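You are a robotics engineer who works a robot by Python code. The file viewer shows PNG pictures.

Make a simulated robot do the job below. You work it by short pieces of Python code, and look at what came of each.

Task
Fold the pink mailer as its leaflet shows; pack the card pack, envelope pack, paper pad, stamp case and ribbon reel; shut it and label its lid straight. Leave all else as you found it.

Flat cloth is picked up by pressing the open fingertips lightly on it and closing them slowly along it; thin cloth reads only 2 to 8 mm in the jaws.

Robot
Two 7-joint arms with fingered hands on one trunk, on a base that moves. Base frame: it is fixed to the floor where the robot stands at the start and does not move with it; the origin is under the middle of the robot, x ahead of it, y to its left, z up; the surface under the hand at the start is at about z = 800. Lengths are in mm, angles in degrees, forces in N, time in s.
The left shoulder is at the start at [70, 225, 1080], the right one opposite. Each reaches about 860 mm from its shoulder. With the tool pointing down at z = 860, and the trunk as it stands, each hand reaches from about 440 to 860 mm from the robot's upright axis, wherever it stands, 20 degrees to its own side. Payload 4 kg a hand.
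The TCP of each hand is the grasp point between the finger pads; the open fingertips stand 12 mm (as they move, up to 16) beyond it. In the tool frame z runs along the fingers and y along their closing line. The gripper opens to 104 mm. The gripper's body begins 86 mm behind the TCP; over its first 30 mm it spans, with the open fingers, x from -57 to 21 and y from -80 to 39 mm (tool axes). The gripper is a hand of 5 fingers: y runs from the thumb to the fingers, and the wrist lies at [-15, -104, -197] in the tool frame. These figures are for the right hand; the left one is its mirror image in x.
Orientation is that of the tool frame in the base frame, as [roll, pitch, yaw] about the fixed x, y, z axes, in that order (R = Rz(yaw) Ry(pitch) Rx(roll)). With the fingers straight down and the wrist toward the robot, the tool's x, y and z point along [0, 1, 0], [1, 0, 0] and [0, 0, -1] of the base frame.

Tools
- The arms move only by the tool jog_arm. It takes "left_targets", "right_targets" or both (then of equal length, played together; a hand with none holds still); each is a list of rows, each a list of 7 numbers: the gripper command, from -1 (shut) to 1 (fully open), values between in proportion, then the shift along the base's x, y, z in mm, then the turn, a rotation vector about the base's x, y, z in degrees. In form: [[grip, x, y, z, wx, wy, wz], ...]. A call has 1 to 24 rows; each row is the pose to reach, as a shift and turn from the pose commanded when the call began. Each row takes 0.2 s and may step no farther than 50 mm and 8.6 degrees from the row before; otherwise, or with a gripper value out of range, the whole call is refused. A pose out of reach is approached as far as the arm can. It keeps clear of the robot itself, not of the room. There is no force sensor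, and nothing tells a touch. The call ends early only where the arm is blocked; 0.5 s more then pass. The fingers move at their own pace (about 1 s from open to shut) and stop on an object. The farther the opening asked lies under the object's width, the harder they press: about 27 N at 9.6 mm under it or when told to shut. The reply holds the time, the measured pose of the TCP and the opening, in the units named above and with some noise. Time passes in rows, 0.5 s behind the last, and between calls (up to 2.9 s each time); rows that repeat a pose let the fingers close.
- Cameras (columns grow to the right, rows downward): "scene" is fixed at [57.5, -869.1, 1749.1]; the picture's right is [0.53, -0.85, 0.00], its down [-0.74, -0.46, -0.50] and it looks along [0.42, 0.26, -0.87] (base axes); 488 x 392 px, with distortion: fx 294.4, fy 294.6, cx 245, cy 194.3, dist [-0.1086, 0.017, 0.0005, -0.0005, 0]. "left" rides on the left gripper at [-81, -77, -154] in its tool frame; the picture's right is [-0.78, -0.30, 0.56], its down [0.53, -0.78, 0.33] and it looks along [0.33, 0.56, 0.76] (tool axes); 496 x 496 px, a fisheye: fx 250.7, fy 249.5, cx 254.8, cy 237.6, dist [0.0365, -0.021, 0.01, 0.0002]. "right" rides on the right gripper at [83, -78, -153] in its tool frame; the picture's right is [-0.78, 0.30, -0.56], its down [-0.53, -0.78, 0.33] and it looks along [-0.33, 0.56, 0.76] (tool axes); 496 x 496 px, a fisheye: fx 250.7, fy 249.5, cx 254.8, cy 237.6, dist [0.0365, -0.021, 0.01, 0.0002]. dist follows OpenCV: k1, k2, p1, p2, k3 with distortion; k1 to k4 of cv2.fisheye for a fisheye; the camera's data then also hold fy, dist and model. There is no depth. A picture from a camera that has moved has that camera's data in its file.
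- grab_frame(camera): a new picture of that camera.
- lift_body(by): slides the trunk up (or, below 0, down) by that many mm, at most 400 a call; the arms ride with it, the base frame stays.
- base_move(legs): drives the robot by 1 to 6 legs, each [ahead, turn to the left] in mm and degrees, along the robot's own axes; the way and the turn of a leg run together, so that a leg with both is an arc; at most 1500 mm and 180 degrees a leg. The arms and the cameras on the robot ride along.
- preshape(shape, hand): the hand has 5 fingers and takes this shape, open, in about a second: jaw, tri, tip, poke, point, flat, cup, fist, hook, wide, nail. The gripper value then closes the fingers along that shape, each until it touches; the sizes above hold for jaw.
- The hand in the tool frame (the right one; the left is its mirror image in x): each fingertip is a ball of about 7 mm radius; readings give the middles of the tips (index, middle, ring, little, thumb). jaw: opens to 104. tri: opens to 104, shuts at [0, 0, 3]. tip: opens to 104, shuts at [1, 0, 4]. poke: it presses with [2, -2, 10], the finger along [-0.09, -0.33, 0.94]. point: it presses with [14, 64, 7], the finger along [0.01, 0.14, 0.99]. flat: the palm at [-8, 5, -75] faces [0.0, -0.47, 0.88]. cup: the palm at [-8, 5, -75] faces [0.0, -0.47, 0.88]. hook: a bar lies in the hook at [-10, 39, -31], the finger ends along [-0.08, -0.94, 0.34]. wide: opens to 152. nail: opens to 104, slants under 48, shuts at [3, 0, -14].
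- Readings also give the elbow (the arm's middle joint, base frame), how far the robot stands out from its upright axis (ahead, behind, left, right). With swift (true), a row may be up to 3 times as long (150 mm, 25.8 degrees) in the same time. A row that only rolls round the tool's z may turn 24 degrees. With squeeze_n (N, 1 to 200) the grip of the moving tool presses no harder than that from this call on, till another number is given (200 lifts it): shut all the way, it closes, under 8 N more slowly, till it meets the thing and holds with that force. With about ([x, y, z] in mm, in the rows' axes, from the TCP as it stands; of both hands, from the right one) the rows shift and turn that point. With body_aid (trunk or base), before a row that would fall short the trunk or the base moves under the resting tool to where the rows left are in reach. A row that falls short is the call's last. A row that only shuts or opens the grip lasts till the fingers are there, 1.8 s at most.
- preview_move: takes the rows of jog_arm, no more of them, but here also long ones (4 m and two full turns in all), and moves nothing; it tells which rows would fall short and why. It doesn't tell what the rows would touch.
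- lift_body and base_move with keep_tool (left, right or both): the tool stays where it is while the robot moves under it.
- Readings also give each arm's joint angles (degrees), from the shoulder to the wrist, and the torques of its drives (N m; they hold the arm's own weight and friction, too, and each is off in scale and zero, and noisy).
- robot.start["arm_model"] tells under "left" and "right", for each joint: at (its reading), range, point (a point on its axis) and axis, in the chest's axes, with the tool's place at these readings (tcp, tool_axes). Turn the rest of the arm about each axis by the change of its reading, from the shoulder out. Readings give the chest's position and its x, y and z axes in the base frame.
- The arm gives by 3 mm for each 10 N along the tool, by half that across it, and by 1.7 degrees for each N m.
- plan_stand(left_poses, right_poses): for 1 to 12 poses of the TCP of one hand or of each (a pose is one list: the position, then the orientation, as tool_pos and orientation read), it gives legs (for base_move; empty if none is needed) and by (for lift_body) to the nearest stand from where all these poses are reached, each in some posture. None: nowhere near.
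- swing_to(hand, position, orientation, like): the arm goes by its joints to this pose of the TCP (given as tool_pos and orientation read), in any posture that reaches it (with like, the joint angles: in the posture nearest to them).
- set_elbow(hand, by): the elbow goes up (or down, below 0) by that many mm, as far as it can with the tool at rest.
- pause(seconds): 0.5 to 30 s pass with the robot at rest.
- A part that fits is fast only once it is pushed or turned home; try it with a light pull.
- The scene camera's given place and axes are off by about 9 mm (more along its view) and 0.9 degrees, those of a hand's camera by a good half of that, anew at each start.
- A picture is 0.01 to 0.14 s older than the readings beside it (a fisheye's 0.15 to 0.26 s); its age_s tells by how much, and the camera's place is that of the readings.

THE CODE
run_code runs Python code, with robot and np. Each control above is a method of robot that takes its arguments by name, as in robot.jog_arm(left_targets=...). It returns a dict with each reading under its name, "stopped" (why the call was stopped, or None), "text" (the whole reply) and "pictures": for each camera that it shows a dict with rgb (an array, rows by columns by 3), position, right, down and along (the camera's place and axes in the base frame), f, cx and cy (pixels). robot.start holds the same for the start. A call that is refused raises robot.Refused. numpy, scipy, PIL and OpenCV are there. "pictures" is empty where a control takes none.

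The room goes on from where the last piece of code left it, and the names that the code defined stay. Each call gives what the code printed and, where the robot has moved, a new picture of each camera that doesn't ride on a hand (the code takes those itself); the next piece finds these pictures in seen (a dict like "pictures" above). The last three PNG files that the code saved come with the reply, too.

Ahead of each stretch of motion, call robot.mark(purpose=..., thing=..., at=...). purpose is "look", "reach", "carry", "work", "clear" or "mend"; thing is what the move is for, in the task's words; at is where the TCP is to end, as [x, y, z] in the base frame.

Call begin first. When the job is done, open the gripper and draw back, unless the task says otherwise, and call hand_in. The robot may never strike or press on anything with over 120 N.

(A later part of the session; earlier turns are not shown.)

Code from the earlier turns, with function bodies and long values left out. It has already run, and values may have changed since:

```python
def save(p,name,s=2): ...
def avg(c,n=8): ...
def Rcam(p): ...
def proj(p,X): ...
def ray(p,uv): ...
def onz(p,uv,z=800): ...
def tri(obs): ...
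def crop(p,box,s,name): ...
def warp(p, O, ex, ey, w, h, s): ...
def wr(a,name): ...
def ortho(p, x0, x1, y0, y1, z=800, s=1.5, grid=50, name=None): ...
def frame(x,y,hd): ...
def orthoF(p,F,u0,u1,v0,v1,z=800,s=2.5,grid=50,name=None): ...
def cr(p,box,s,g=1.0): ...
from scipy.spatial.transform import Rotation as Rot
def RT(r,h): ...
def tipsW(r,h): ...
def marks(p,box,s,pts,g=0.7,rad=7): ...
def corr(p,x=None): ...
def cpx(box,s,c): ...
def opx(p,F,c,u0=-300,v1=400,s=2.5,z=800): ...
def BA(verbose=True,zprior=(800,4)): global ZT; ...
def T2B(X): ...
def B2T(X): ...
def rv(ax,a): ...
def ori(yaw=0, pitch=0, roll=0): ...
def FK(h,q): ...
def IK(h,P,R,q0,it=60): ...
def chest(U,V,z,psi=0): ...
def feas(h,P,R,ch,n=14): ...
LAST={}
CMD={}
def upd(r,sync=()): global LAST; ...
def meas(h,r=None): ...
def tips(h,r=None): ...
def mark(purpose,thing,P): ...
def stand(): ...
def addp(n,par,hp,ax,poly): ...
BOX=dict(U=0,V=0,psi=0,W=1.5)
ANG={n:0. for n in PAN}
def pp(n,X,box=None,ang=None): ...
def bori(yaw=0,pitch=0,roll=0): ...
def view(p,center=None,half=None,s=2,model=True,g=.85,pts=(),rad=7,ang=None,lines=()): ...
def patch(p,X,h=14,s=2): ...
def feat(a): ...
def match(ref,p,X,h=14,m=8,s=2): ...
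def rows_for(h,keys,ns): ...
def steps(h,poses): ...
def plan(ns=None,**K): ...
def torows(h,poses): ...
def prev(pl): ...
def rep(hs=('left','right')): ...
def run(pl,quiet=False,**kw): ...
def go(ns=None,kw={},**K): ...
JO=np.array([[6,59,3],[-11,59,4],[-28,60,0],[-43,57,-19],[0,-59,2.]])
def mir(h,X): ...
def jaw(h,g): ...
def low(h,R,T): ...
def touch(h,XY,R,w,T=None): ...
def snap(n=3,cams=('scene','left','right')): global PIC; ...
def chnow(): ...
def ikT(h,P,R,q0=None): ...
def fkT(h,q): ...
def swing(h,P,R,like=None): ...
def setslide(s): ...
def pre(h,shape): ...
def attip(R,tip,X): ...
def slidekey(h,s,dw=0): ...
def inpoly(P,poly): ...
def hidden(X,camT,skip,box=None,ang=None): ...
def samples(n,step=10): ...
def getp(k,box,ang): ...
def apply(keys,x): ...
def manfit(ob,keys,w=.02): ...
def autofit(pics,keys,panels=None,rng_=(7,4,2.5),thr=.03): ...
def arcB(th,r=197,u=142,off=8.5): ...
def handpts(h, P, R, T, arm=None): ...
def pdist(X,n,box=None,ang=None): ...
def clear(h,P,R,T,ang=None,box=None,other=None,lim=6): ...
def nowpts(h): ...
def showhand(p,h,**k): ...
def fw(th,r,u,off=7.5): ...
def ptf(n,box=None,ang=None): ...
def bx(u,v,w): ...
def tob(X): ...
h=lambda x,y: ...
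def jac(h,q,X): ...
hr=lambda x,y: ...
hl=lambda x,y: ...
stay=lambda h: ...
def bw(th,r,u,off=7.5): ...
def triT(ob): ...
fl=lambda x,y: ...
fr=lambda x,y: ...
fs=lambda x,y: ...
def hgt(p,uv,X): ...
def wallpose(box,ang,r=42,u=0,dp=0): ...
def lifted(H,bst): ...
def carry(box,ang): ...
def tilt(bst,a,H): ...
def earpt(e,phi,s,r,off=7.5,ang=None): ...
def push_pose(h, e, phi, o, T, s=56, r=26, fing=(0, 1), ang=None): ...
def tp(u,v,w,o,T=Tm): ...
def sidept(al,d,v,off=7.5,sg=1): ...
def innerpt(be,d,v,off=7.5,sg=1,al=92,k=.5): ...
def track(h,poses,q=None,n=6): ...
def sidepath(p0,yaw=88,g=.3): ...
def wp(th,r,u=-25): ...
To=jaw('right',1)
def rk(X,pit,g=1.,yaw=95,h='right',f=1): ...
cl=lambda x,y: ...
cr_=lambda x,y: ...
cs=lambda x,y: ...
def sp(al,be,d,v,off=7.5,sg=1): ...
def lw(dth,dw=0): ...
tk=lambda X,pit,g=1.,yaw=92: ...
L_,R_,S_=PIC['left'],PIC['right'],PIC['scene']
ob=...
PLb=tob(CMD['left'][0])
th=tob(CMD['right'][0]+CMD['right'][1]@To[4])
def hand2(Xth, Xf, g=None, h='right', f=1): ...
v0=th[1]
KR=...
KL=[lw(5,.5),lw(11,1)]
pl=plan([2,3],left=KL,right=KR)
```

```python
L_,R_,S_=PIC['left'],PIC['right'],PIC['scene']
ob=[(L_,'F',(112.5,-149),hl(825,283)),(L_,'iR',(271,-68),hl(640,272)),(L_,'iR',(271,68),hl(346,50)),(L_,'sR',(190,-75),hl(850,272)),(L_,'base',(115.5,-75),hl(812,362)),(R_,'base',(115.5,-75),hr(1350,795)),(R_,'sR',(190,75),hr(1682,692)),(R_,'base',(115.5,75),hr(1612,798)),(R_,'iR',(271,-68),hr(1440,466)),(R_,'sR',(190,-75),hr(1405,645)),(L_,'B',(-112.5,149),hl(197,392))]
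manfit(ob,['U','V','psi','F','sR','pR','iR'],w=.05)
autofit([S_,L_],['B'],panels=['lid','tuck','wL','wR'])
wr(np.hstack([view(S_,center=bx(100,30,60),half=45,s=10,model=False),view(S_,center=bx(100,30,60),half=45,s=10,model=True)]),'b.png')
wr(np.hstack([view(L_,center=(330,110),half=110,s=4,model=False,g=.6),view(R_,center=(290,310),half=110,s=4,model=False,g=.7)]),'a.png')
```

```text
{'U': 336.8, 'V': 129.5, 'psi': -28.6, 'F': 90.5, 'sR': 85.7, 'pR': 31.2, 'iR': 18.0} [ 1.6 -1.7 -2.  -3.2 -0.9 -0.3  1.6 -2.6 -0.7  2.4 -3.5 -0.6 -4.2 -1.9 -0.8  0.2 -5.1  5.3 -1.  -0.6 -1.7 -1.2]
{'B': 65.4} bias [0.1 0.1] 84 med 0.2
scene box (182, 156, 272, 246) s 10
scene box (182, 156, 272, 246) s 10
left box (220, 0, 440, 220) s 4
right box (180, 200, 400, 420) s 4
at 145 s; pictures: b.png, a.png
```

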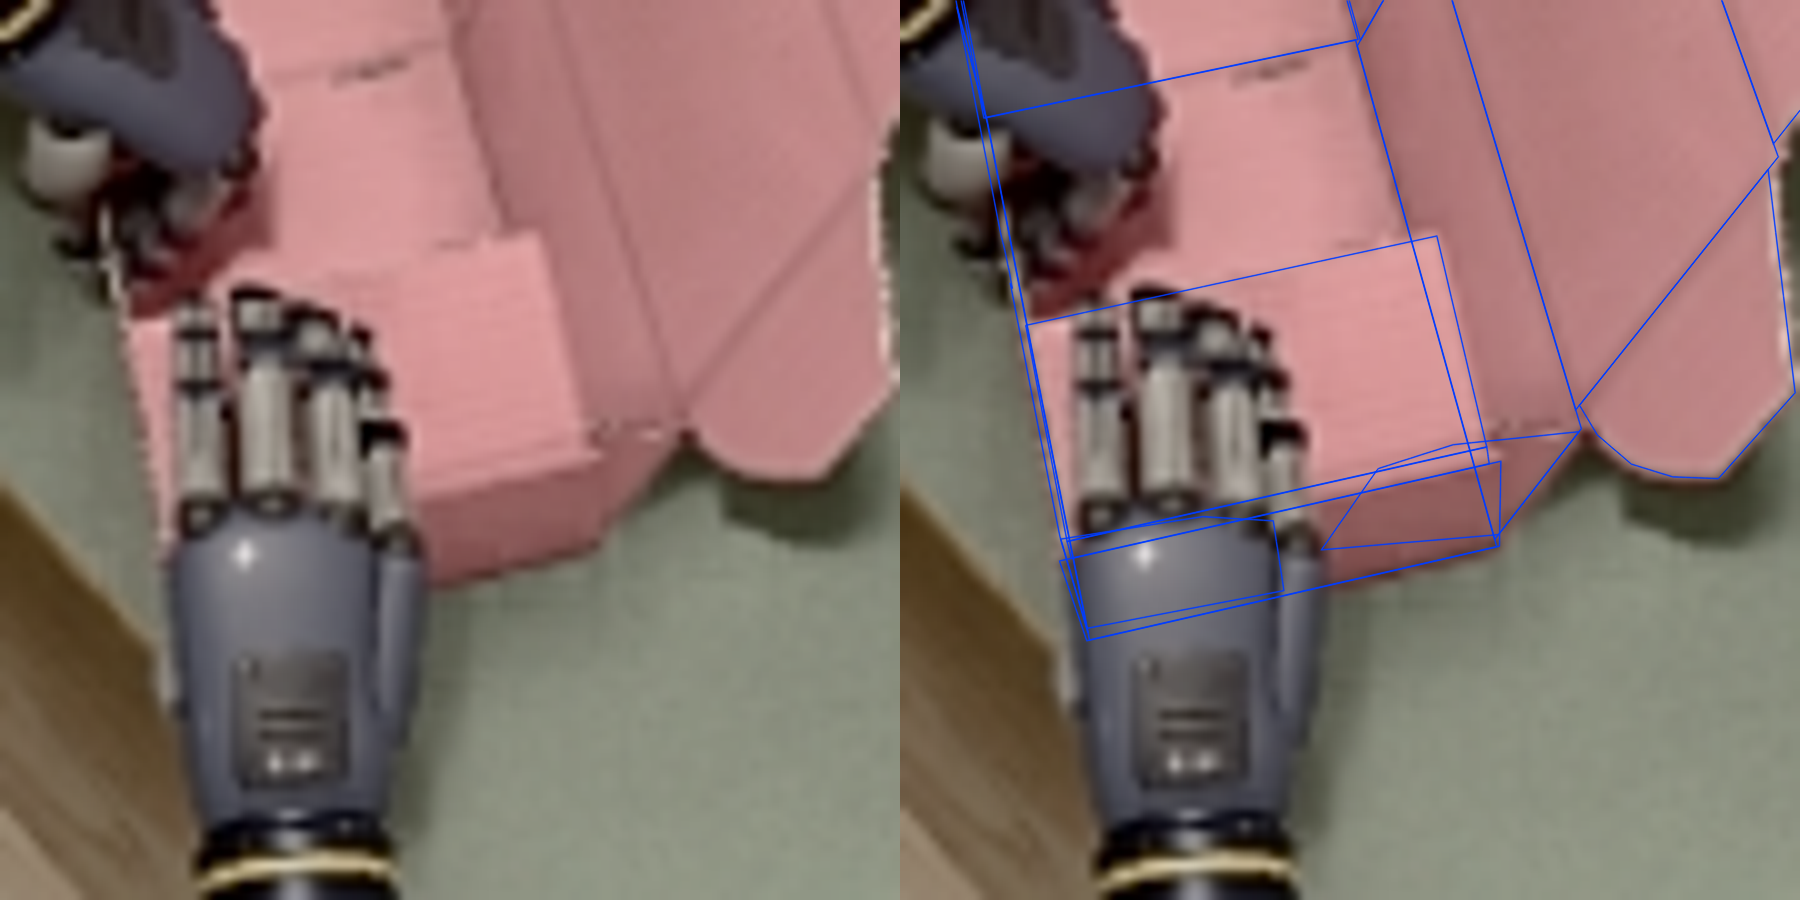

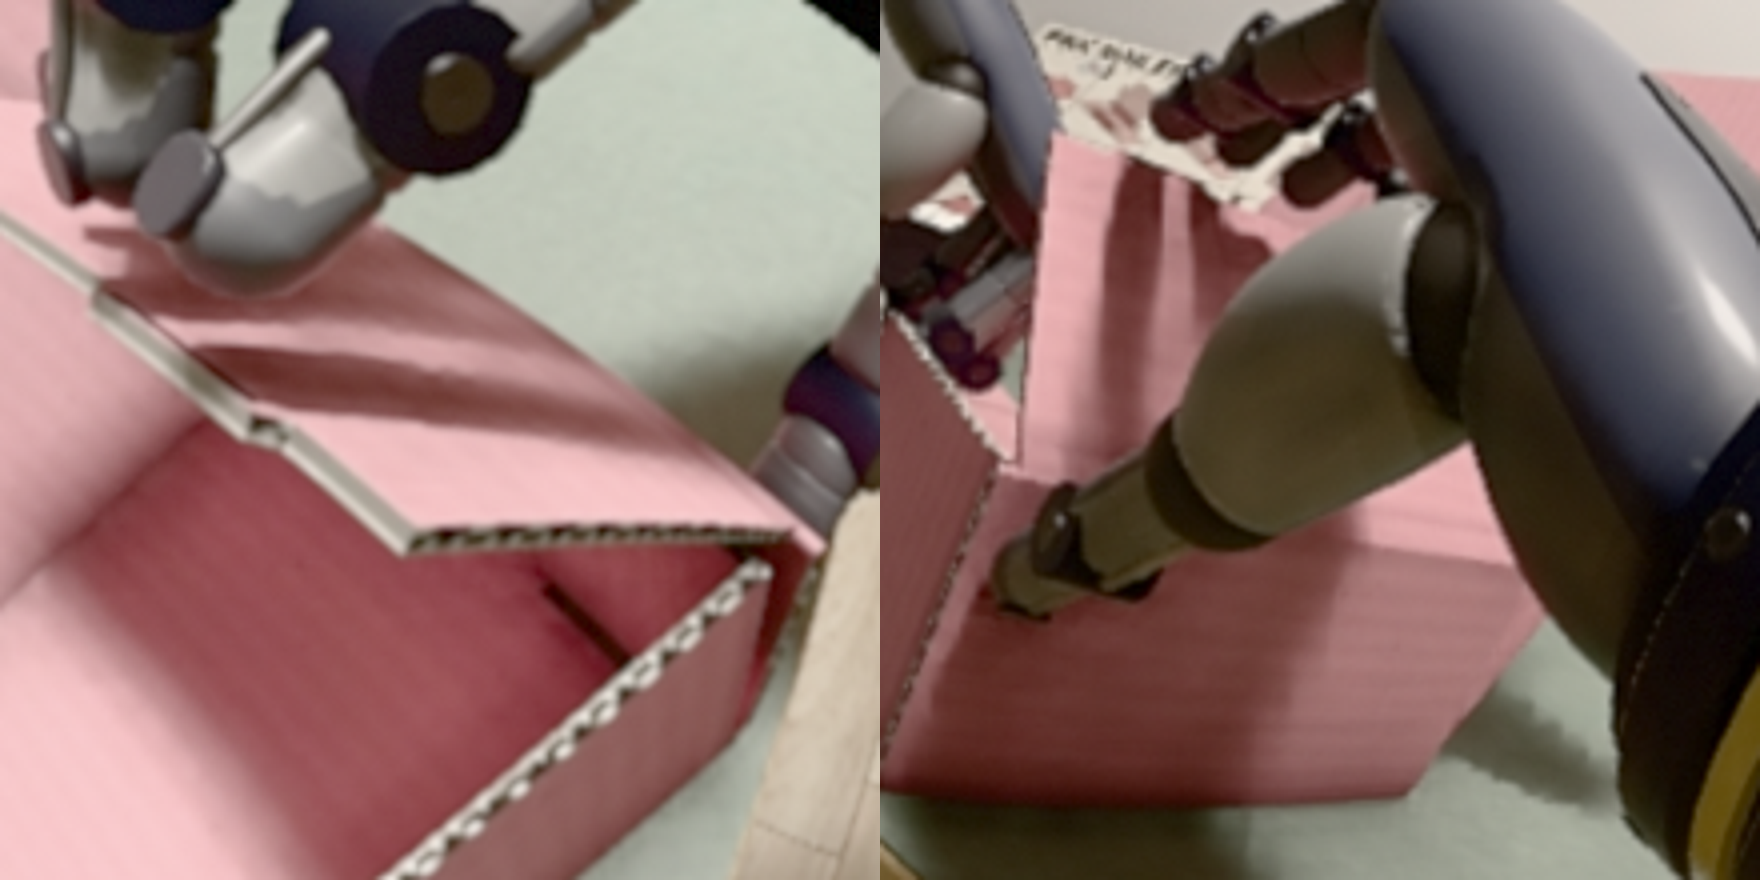

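```python
ip=lambda be,d,v,off=8.5,sg=1,al=88:innerpt(be,d,v,off,sg,al,.55)
KR=[hand2(sidept(87,62,-62),ip(55,53,-27)),hand2(sidept(87,58,-46,13),ip(78,52,-27)),hand2(sidept(87,52,-39,11),ip(102,52,-27))]
for (P,R,g_),be in zip(KR,[55,78,102]):
    print(tob(P).round(),round(g_,2),tob(P+jaw('right',g_)@R.T).round()[[0,1,4]].tolist(),clear('right',P,R,jaw('right',g_),dict(ANG,sR=88,pR=be*.55,iR=be*.45),other=nowpts('left'),lim=8))
for o in track('right',KR): print(*o)
pl=plan([2,3,3],right=KR); r=robot.preview_move(right_targets=torows('right',pl['right'])); print(r['text'][:200])
if 'every row' in r['text']:
    mark('work','pink mailer right inner panel',KR[-1][0]); run(pl)
    ANG.update(sR=87,pR=55,iR=45); snap()
    autofit([PIC['scene'],PIC['left']],['B'],panels=['lid','tuck','wL','wR'],rng_=(14,7,4))
    print(tob(tips('right')).round(1),LAST['right_fingertips'])
    wr(np.hstack([view(PIC['left']),view(PIC['right'])]),'a.png')
```

```text
[103. -50.  95.] 0.31 [[75.0, -43.0, 125.0], [78.0, -27.0, 120.0], [126.0, -62.0, 63.0]] {'eFR:th': 5.6, 'sR:th': 0.8, 'pR:th': 7.5, 'iR:f2': 3.8, 'iR:f0': 2.5, 'iR:f1': 0.8, 'hands': (65, 'f0')}
[100. -42.  83.] 0.28 [[64.0, -44.0, 103.0], [65.0, -27.0, 102.0], [132.0, -46.0, 58.0]] {'sR:th': 6.3, 'iR:f2': 4.3, 'iR:f0': 1.9, 'iR:f1': 0.7, 'hands': (53, 'f1')}
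[ 95. -38.  69.] 0.16 [[60.0, -44.0, 80.0], [60.0, -27.0, 79.0], [129.0, -39.0, 52.0]] {'eFR:th': 7.7, 'sR:th': 4.2, 'iR:f2': 4.6, 'iR:f0': 1.4, 'iR:f1': 0.7, 'hands': (46, 'f1')}
[ -8.  32. -31. 113. 105. -13. -70.] 0.1 [ 773. -332.  165.]
[  3.  35. -35. 116.  60. -28. -28.] 0.0 [ 787. -277.  175.]
[ 10.  32. -37. 115.  51. -44. -21.] 0.0 [ 772. -243.  172.]
every row is in reach
right fingertips at the last pose, as now bent (base frame): [[407.0, -480.0, 883.0], [421.0, -490.0, 885.0], [430.0, -505.0, 887.0], [437.0, -520.0, 901.0], [345.0, -552.0, 845.
left P [282.4  76.9  40.4] err [-1.8 -1.7  2.7] [ 0.9 -0.2 -0.1] gap 0.0 q [ 42.  33. -63. 103.  44. -76.  23.] tq [8.57, -0.19, 2.96, 6.95, 0.83, 0.33, -0.23] elb [  -9. -127.  243.]
right P [404.3  49.5  80.8] err [ 2.1 -0.4 12.1] [1.9 1.8 0. ] gap 89.1 q [  73.   46. -117.  116.  155.   19.  -86.] tq [4.97, 1.53, -2.05, -2.96, 0.72, 0.3, -0.27] elb [827. -79. 370.]
{'B': 67.4} bias [0.2 2.8] 84 med 0.26
[[ 52.  -42.8  94.8]
 [ 51.1 -25.9  98.8]
 [ 55.2  -8.9 100.2]
 [ 60.9   6.  114.5]
 [126.2 -38.2  62.5]] [[5.4, 47.1, 6.1], [-11.6, 49.7, 3.1], [-28.6, 46.7, 0.3], [-43.7, 47.6, -14.9], [0.1, -33.8, 4.7]]
left box (0, 0, 496, 496) s 2
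right box (0, 0, 496, 496) s 2
at 148 s; pictures: scene, a.png
```

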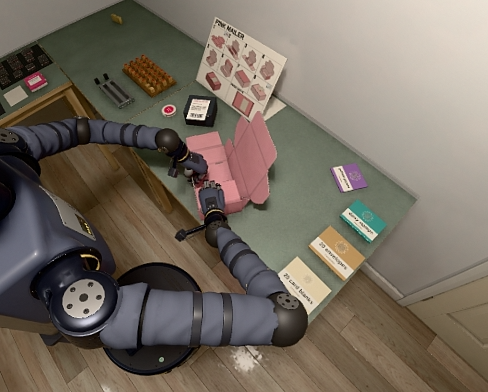

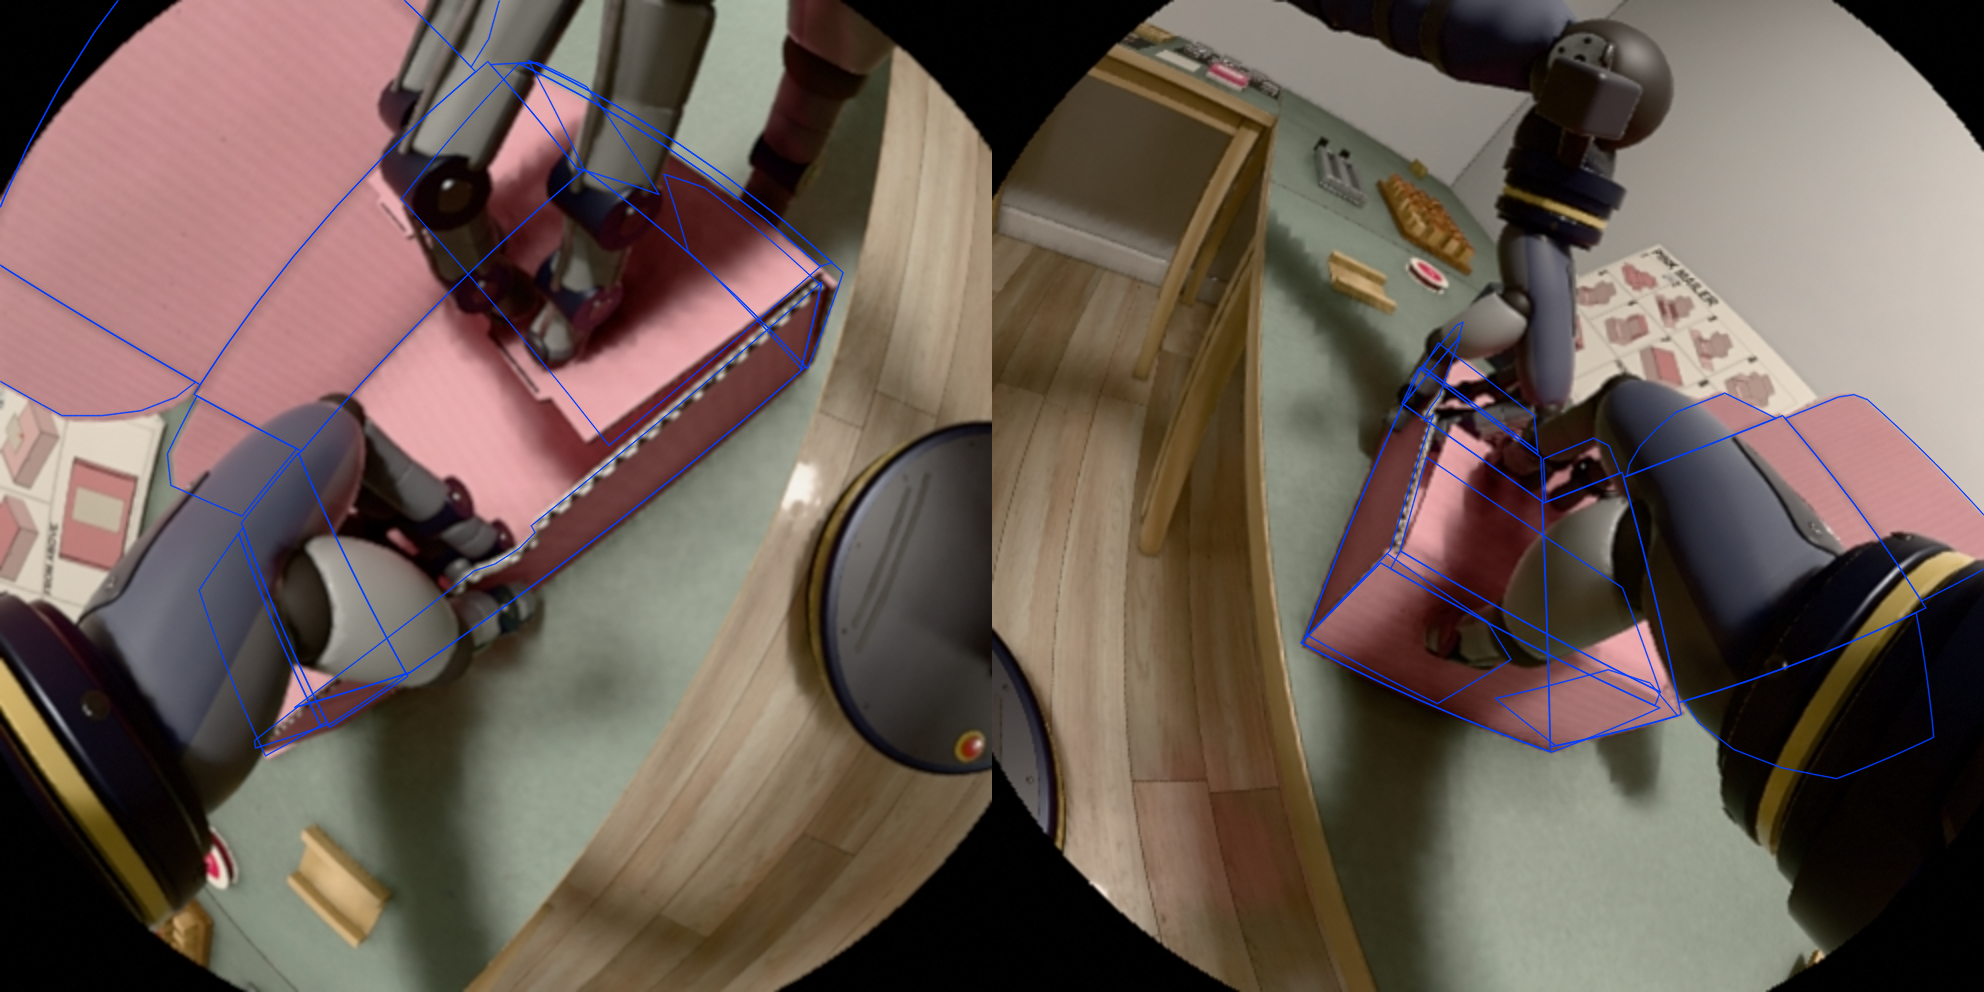

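```python
snap(); autofit([PIC['scene'],PIC['left'],PIC['right']],['B'],panels=['lid','tuck','wL','wR'],rng_=(10,6,3))
r=upd(robot.pause(seconds=2)); rep(('right',))
snap(); autofit([PIC['scene'],PIC['left'],PIC['right']],['B'],panels=['lid','tuck','wL','wR'],rng_=(10,6,3))
S_=PIC['scene']
wr(np.hstack([view(S_,center=bx(100,50,80),half=50,s=9,model=False),view(S_,center=bx(100,50,80),half=50,s=9,model=True)]),'b.png')
wr(np.hstack([view(PIC['left']),view(PIC['right'])]),'a.png')
```

```text
{'B': 67.5} bias [ 0.1  2.6 -0.3] 114 med 0.39
right P [400.7  52.6  79.7] err [-1.4  2.7 11. ] [2.1 1.7 0.1] gap 65.3 q [  73.   46. -117.  116.  155.   19.  -86.] tq [4.73, 3.03, -4.2, -2.48, 1.18, -0.1, -0.21] elb [825. -76. 372.]
{'B': 67.5} bias [0.2 2.4 0.4] 115 med 0.29
scene box (182, 147, 282, 247) s 9
scene box (182, 147, 282, 247) s 9
left box (0, 0, 496, 496) s 2
right box (0, 0, 496, 496) s 2
at 150 s; pictures: scene, b.png, a.png
```

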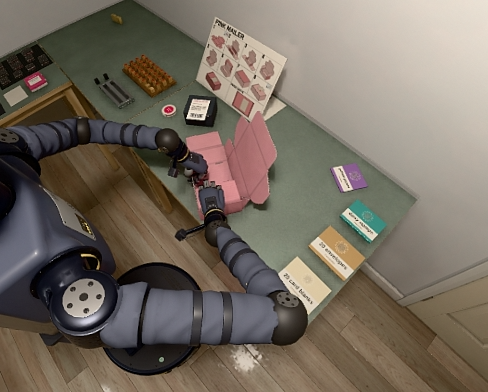

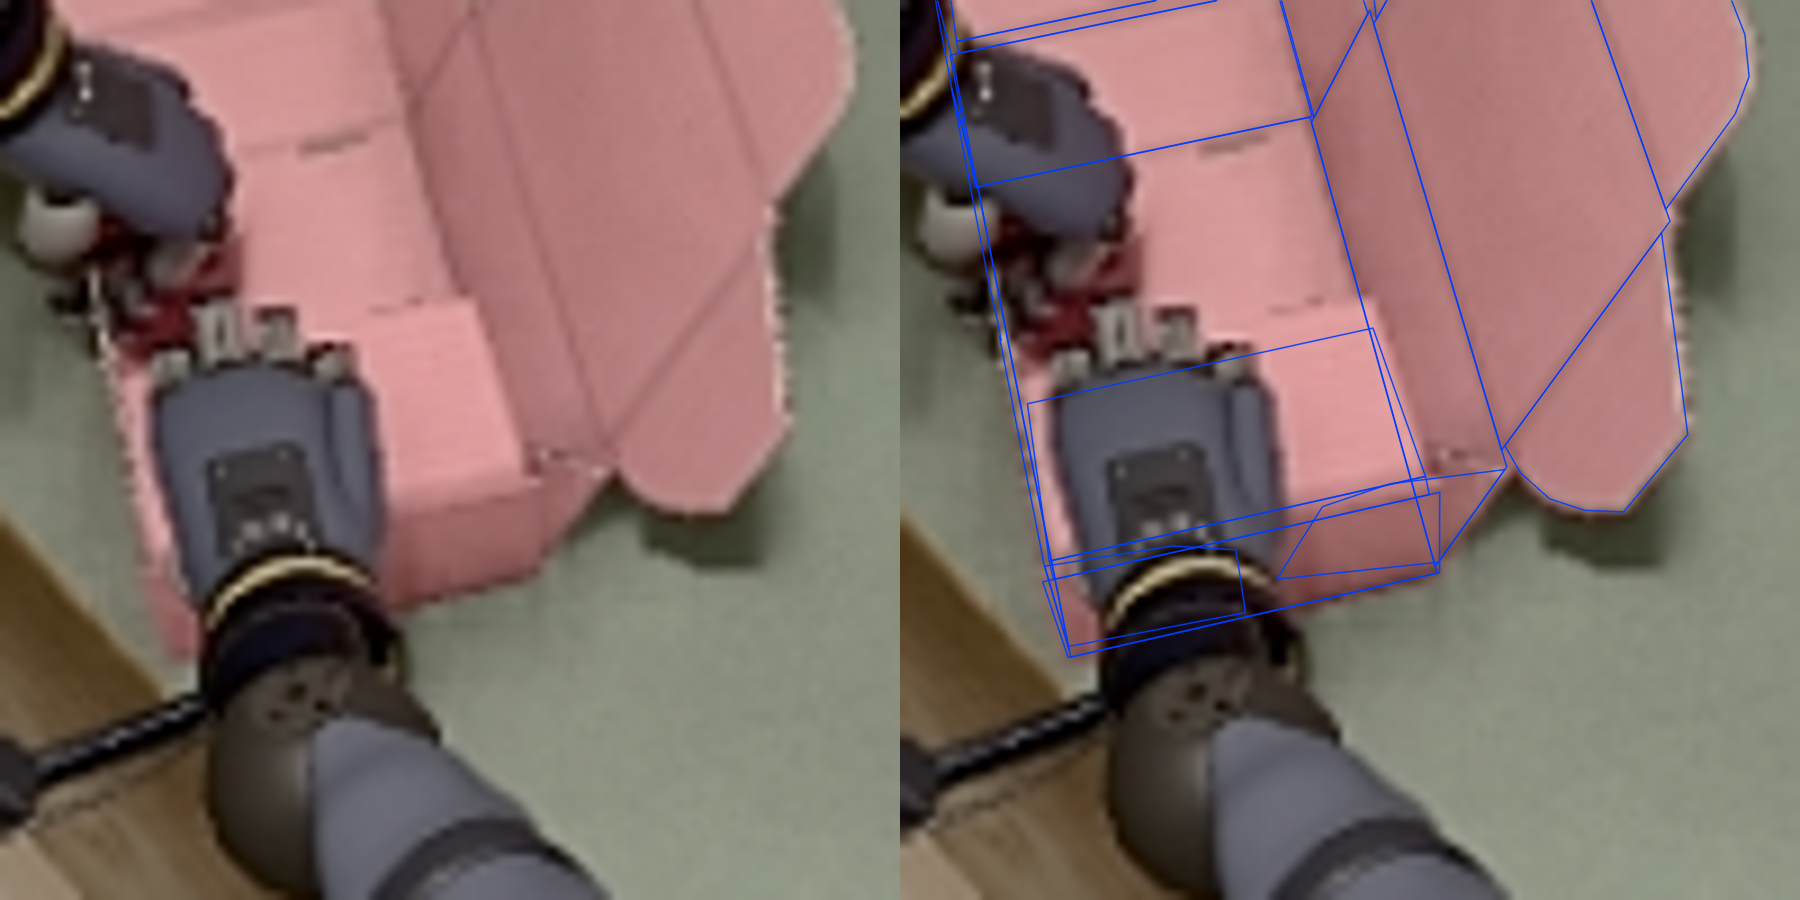

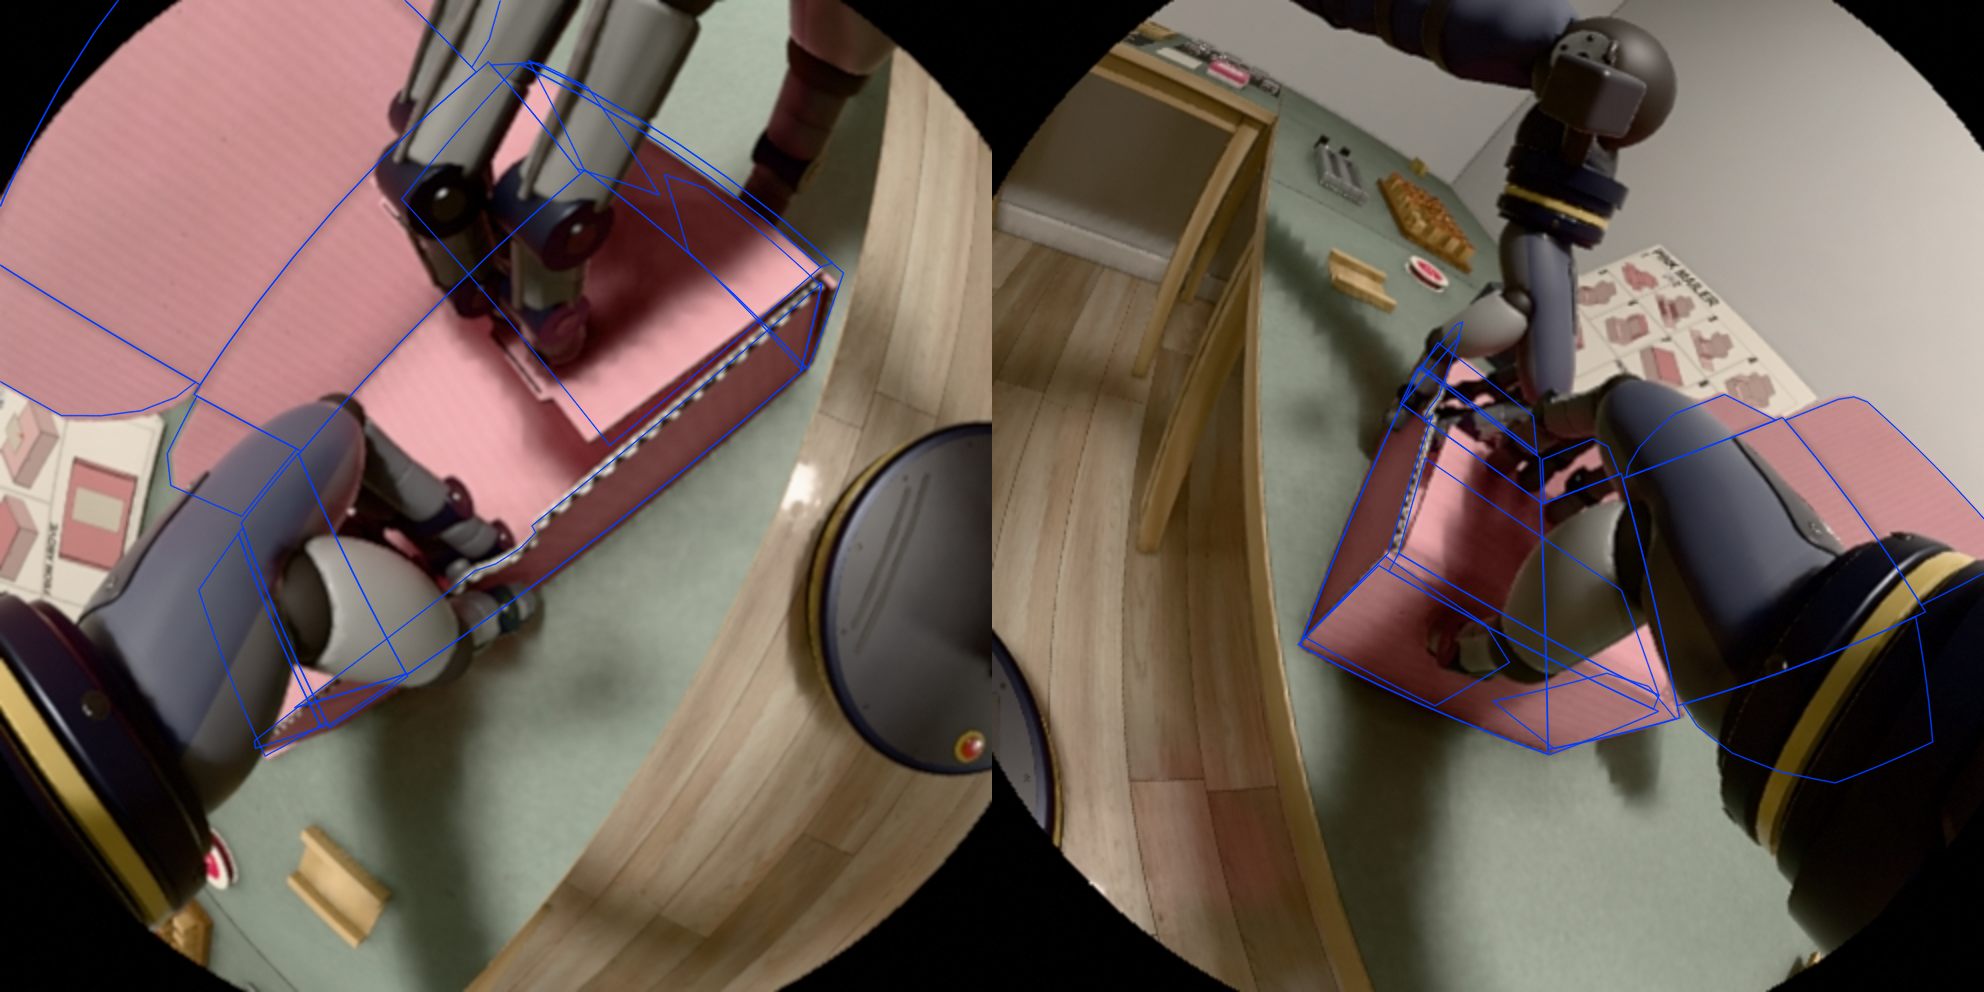

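```python
L_,R_,S_=PIC['left'],PIC['right'],PIC['scene']
ANG.update(pR=45,iR=38)
ob=[(L_,'F',(112.5,-149),hl(820,285)),(L_,'iR',(271,-68),hl(587,441)),(L_,'sR',(190,-75),hl(836,283)),(L_,'iR',(197,-71),hl(820,268)),(L_,'base',(115.5,-75),hl(808,367)),(R_,'base',(115.5,-75),hr(1302,642)),(R_,'sR',(190,75),hr(1680,712)),(R_,'base',(115.5,75),hr(1552,752)),(R_,'iR',(271,-68),hr(1455,425)),(R_,'sR',(190,-75),hr(1385,560)),(L_,'B',(-112.5,149),hl(197,392)),(S_,'iR',(271,68),cpx((182,147),9,(472,298)))]
manfit(ob,['U','V','psi','F','sR','pR','iR'],w=.05)
print(tob(tips('right')).round(1),LAST['right_fingertips'])
for yaw,pit in [(90,0),(90,12),(80,0),(80,12),(70,5)]:
    K=[(bx(96,-36,58),bori(yaw,8,0),0),(bx(104,-36,46),bori(yaw,pit,0),-.4),(bx(111,-36,40),bori(yaw,pit,0),-.8)]
    print(yaw,pit,robot.preview_move(right_targets=torows('right',K))['text'].split('\n')[0][:260])
    print([(np.round(q).tolist(),el.round().tolist()) for m,q,el in feas('right',*K[-1][:2],chnow(),30) if q[5]>0][:6])
```

```text
{'U': 336.8, 'V': 130.1, 'psi': -28.8, 'F': 90.3, 'sR': 88.6, 'pR': 41.0, 'iR': 43.4} [  0.4  -0.5  -2.5  -3.2   0.3  -2.5  -1.7  -0.2  -1.1   1.2  -1.9   0.5 -11.2  -2.4  -1.5   1.1  -2.2   2.2  -2.3  -0.2  -1.8   0.3  -0.1   0.1]
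[[ 51.5 -43.6  95.5]
 [ 49.  -25.7  96.9]
 [ 59.   -8.8  95.4]
 [ 64.5   5.1 106.9]
 [124.6 -38.1  63.1]] [[6.7, 44.6, 3.0], [-11.2, 47.5, 3.0], [-28.2, 37.8, 0.4], [-42.3, 37.6, -12.1], [1.1, -35.3, 2.1]]
90 0 right hand would fall short: row 2, 3 (row 2: joint 3, 5 at its end (1 is at the shoulder); short by 10.0 mm and 6.0 degrees; another posture of the arm reaches the last pose; with body_aid the robot looks for a place from which the rows are in reach)
[([58.0, 41.0, -91.0, 111.0, -134.0, 43.0, -160.0], [803.0, -86.0, 309.0]), ([90.0, 29.0, -133.0, 111.0, -153.0, 23.0, -115.0], [751.0, -15.0, 438.0]), ([2.0, -13.0, -6.0, 111.0, -163.0, 92.0, 128.0], [529.0, -284.0, 131.0]), ([43.0, 39.0, -73.0, 111.0, -134.0, 52.0, -171.0], [797.0, -122.0, 258.0])]
90 12 every row is in reach
[([5.0, 21.0, -28.0, 112.0, -136.0, 62.0, 151.0], [717.0, -263.0, 142.0]), ([60.0, 46.0, -100.0, 112.0, -150.0, 25.0, -146.0], [825.0, -98.0, 324.0]), ([50.0, 46.0, -88.0, 112.0, -142.0, 29.0, -159.0], [827.0, -122.0, 294.0]), ([46.0, 46.0, -83.0, 112.0, -140.0, 31.0, -164.0], [827.0, -131.0, 282.0]), ([39.0, 45.0, -74.0, 112.0, -137.0, 34.0, -171.0], [823.0, -148.0, 262.0]), ([-2.0, -22.0, 7.0, 112.0, -156.0, 89.0, 112.0], [486.0, -307.0, 143.0])]
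80 0 right hand would fall short: row 2, 3 (row 2: joint 3, 5 at its end (1 is at the shoulder); short by 12.0 mm and 10.0 degrees; another posture of the arm reaches the last pose; with body_aid the robot looks for a place from which the rows are in reach)
[([11.0, 18.0, -34.0, 113.0, -151.0, 75.0, 171.0], [699.0, -234.0, 143.0]), ([25.0, 32.0, -53.0, 113.0, -146.0, 64.0, -171.0], [765.0, -176.0, 194.0]), ([25.0, 32.0, -53.0, 113.0, -146.0, 64.0, -171.0], [765.0, -176.0, 194.0])]
80 12 every row is in reach
[([6.0, 26.0, -35.0, 116.0, -147.0, 56.0, 171.0], [741.0, -260.0, 153.0]), ([-7.0, -22.0, 3.0, 116.0, -160.0, 81.0, 120.0], [486.0, -332.0, 144.0]), ([6.0, 26.0, -35.0, 116.0, -147.0, 56.0, 171.0], [741.0, -260.0, 153.0])]
70 5 right hand would fall short: row 1, 2, 3 (row 1: joint 3, 5 at its end (1 is at the shoulder); short by 3.0 mm and 8.0 degrees; another posture of the arm reaches the last pose; with body_aid the robot looks for a place from which the rows are in reach)
[([11.0, 25.0, -41.0, 117.0, -159.0, 66.0, -171.0], [732.0, -238.0, 153.0]), ([11.0, 25.0, -41.0, 117.0, -159.0, 66.0, -171.0], [732.0, -238.0, 153.0]), ([11.0, 25.0, -41.0, 117.0, -159.0, 66.0, -171.0], [732.0, -238.0, 153.0])]
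at 150 s; pictures: scene
```

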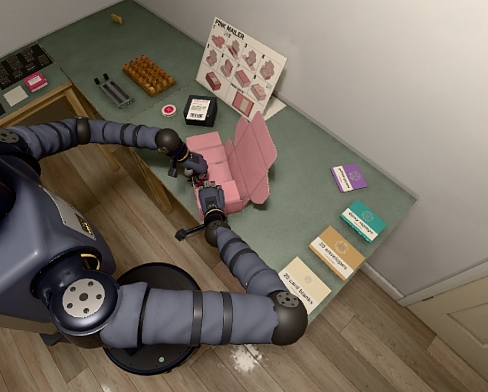

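```python
P0,R0=CMD['left']; b0=tob(P0); print(b0)
KL=[(P0+[0,0,3],bori(-3,-12,0),-.2),(bx(-30,-84,92),bori(0,-6,0),.4),(bx(-95,-62,122),bori(0,0,0),.9),(bx(-163,-38,118),bori(0,6,0),1.)]
pl=plan([3,2,2,2],left=KL)
oth=nowpts('right')
for P,R,g_ in pl['left']: print(tob(P).round(),clear('left',P,R,jaw('left',g_),other=oth,lim=6))
r=robot.preview_move(left_targets=torows('left',pl['left'])); print(r['text'][:100])
if 'every row' in r['text']:
    mark('reach','pink mailer left ears',KL[-1][0]); run(pl); pre('left','wide')
    snap(); autofit([PIC['scene'],PIC['left']],['U','V','psi','F','B'],panels=['F','eFL','eBL','sL','iL','lid','tuck','wL','wR'],rng_=(14,7,4))
    wr(np.hstack([view(PIC['left']),view(PIC['right'])]),'a.png')
```

```text
[-21.3 -70.4  37.7]
[-21. -70.  38.] {'F:th': 3.8, 'hands': (37, 'palm')}
[-21. -70.  39.] {'hands': (38, 'palm')}
[-21. -70.  41.] {'hands': (39, 'palm')}
[-23. -76.  62.] {'hands': (46, 'f0')}
[-30. -84.  92.] {'hands': (57, 'f0')}
[-57. -77. 112.] {'hands': (86, 'f0')}
[-95. -62. 122.] {'hands': (127, 'f0')}
[-134.  -48.  120.] {'hands': (167, 'palm')}
[-163.  -38.  118.] {'hands': (181, 'cam')}
every row is in reach
left fingertips at the last pose, as now bent (base frame): [[557.0, -340.0, 9
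left P [175.8 173.  118.2] err [ 0.1 -2.4  0.2] [0.1 0.  0.1] gap 98.6 q [ 40.  50. -51. 104.  50. -53.  16.] tq [11.17, 4.29, 5.6, 5.09, -0.45, 1.08, -0.3] elb [ -87. -168.  288.]
right P [400.8  52.8  79.8] err [-1.4  2.8 11.1] [2.  1.5 0.1] gap 66.1 q [  73.   46. -117.  115.  155.   19.  -86.] tq [4.23, 3.27, -4.23, -2.13, 1.07, -0.1, -0.22] elb [826. -77. 372.]
[[-5.9, 81.3, -14.4], [11.2, 80.3, -11.7], [27.8, 79.6, -12.7], [43.7, 73.2, -31.9], [-0.4, -83.8, -13.8]] 150.7
{'U': 336.5, 'V': 129.7, 'psi': -28.6, 'F': 91.9, 'B': 67.2} bias [0.1 0.3] 268 med 0.4
left box (0, 0, 496, 496) s 2
right box (0, 0, 496, 496) s 2
at 154 s; pictures: scene, a.png
```

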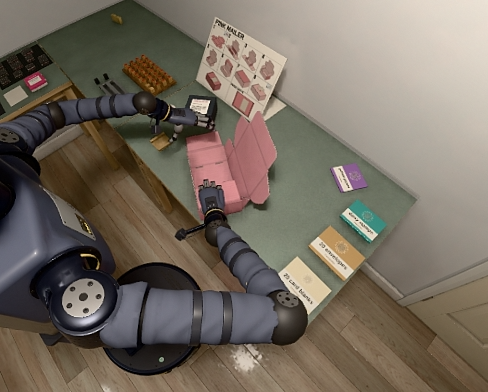

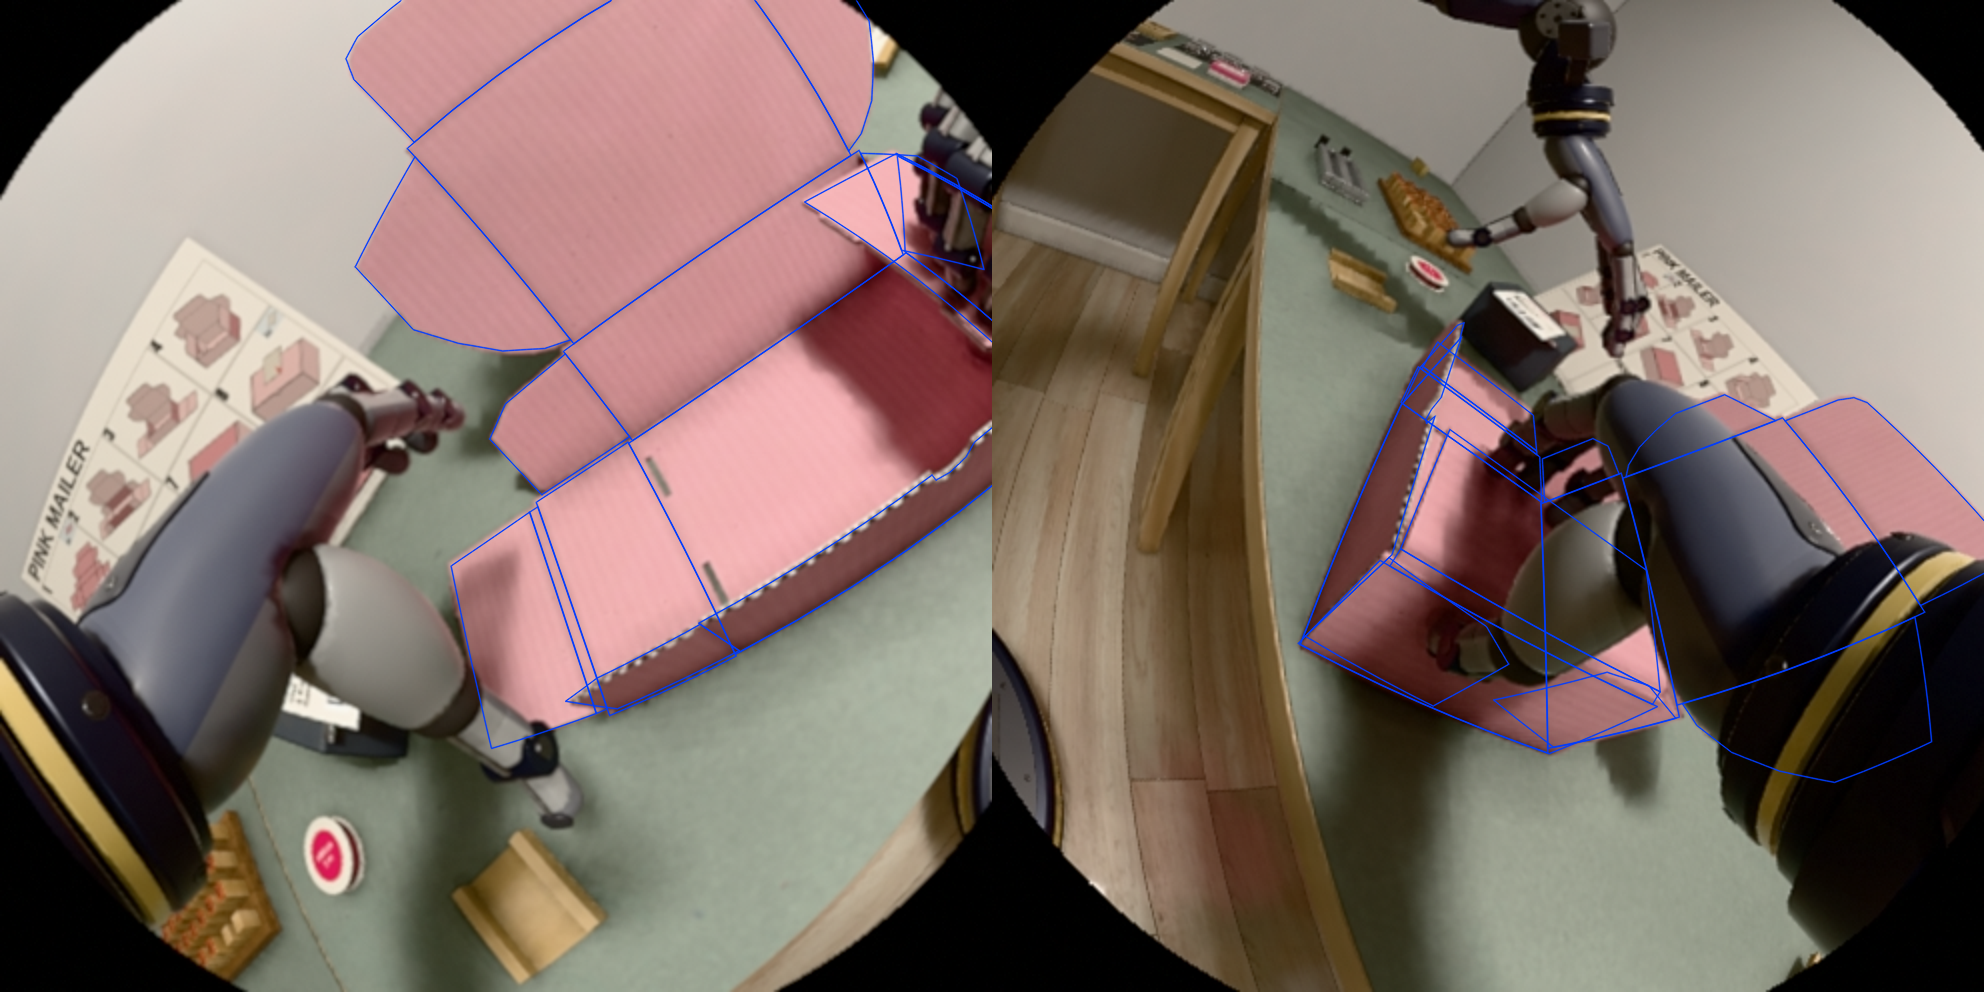

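```python
WO=np.array([[5.9,81.3,-14.4],[-11.2,80.3,-11.7],[-27.8,79.6,-12.7],[-43.7,73.2,-31.9],[0.4,-83.8,-13.8]])
def wide(h,g):
    sp_=15+150*(g+1)/2
    if sp_<=118: return jaw(h,(sp_-15)/103*2-1)
    t=(sp_-118)/47; T=JO+(WO-JO)*t; T[:,2]=JO[:,2]+(WO-JO)[:,2]*(.45*t+.55*t*t); return mir(h,T)
def vee(Xt,Xi,h='left'):
    Xt,Xi=bx(*Xt),bx(*Xi); d=np.linalg.norm(Xi-Xt); g=float(np.clip((d-15)/150*2-1,-1,1)); T=wide(h,g)
    a=T[0]-T[4]; a/=np.linalg.norm(a); R=Rot.align_vectors([(Xi-Xt)/d,[0,0,-1]],[a,[0,0,1]],weights=[1000,1])[0].as_matrix()
    return attip(R,T[4],Xt),R,g
KL=[vee((-170,-100,78),(-166,65,98)),vee((-170,-90,57),(-168,75,78)),vee((-165,-68,56),(-165,97,78)),vee((-158,-48,56),(-159,117,76)),vee((-157,-48,57),(-154,117,60))]
for (P,R,g_),ph in zip(KL,[0,0,22,46,46]):
    print(tob(P).round(),g_,clear('left',P,R,wide('left',g_),dict(ANG,eFL=ph),other=oth,lim=8))
pl=plan([2,1,2,2,2],left=KL); r=robot.preview_move(left_targets=torows('left',pl['left'])); print(r['text'][:100])
```

```text
[-171.  -15.   74.] 1.0 {'hands': (153, 'cam')}
[-172.   -5.   54.] 1.0 {'hands': (141, 'cam')}
[-168.   17.   53.] 1.0 {'eFL:th': 6.1, 'eBL:f0': 6.5, 'hands': (129, 'cam')}
[-162.   37.   52.] 1.0 {'eFL:th': 6.2, 'wL:f0': 4.9, 'hands': (117, 'cam')}
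[-159.   36.   44.] 1.0 {'eFL:th': 4.7, 'eBL:f0': 4.1, 'eBL:f1': 7.1, 'wL:f0': 2.4, 'hands': (114, 'cam')}
every row is in reach
left fingertips at the last pose, as now bent (base frame): [[663.0, -445.0, 8
at 154 s; pictures: scene
```

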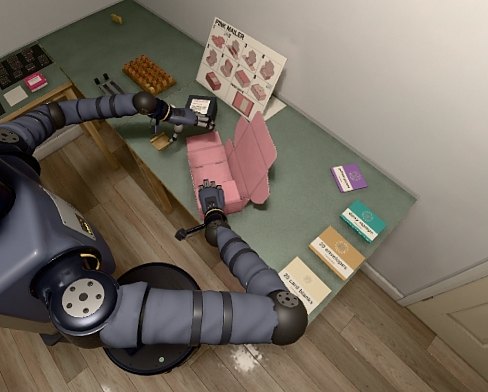

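```python
KL=[vee((-170,-100,78),(-168,65,98)),vee((-170,-90,57),(-170,75,78)),vee((-165,-68,56),(-168,97,78)),vee((-158,-48,56),(-163,117,75)),vee((-157,-48,57),(-157,117,59))]
mark('work','pink mailer left ears',KL[-1][0]); go([2,1,2,2,2],left=KL)
ANG.update(eFL=40); snap(); print(tob(tips('left')).round(1))
autofit([PIC['scene'],PIC['left']],['U','V','psi','F','B','eFL'],panels=['F','eFL','eBL','sL','iL','lid','tuck','wL','wR'],rng_=(10,6,3))
wr(np.hstack([view(PIC['left']),view(PIC['right'])]),'a.png')
```

```text
left P [212.7 236.6  44.4] err [-0.2 -1.2  0.5] [0.1 0.1 0.1] gap 151.6 q [ 45.  33. -55.  80.  47. -52.  10.] tq [14.0, 1.91, 5.14, 6.59, -0.17, 1.03, -0.3] elb [ -12. -113.  258.]
right P [400.9  52.8  79.7] err [-1.3  2.8 11. ] [1.9 1.6 0.1] gap 66.1 q [  74.   46. -118.  115.  155.   19.  -86.] tq [4.32, 3.13, -4.25, -2.17, 1.09, 0.03, -0.29] elb [826. -77. 372.]
[[-156.7  116.    59.5]
 [-173.8  116.8   59.1]
 [-190.4  116.2   62.1]
 [-208.8  111.    83.5]
 [-156.9  -49.4   58.7]]
{'U': 337.3, 'V': 126.0, 'psi': -28.3, 'F': 94.4, 'B': 66.6, 'eFL': 221.7} bias [-0.3  0.2] 178 med 0.29
left box (0, 0, 496, 496) s 2
right box (0, 0, 496, 496) s 2
at 156 s; pictures: scene, a.png
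```

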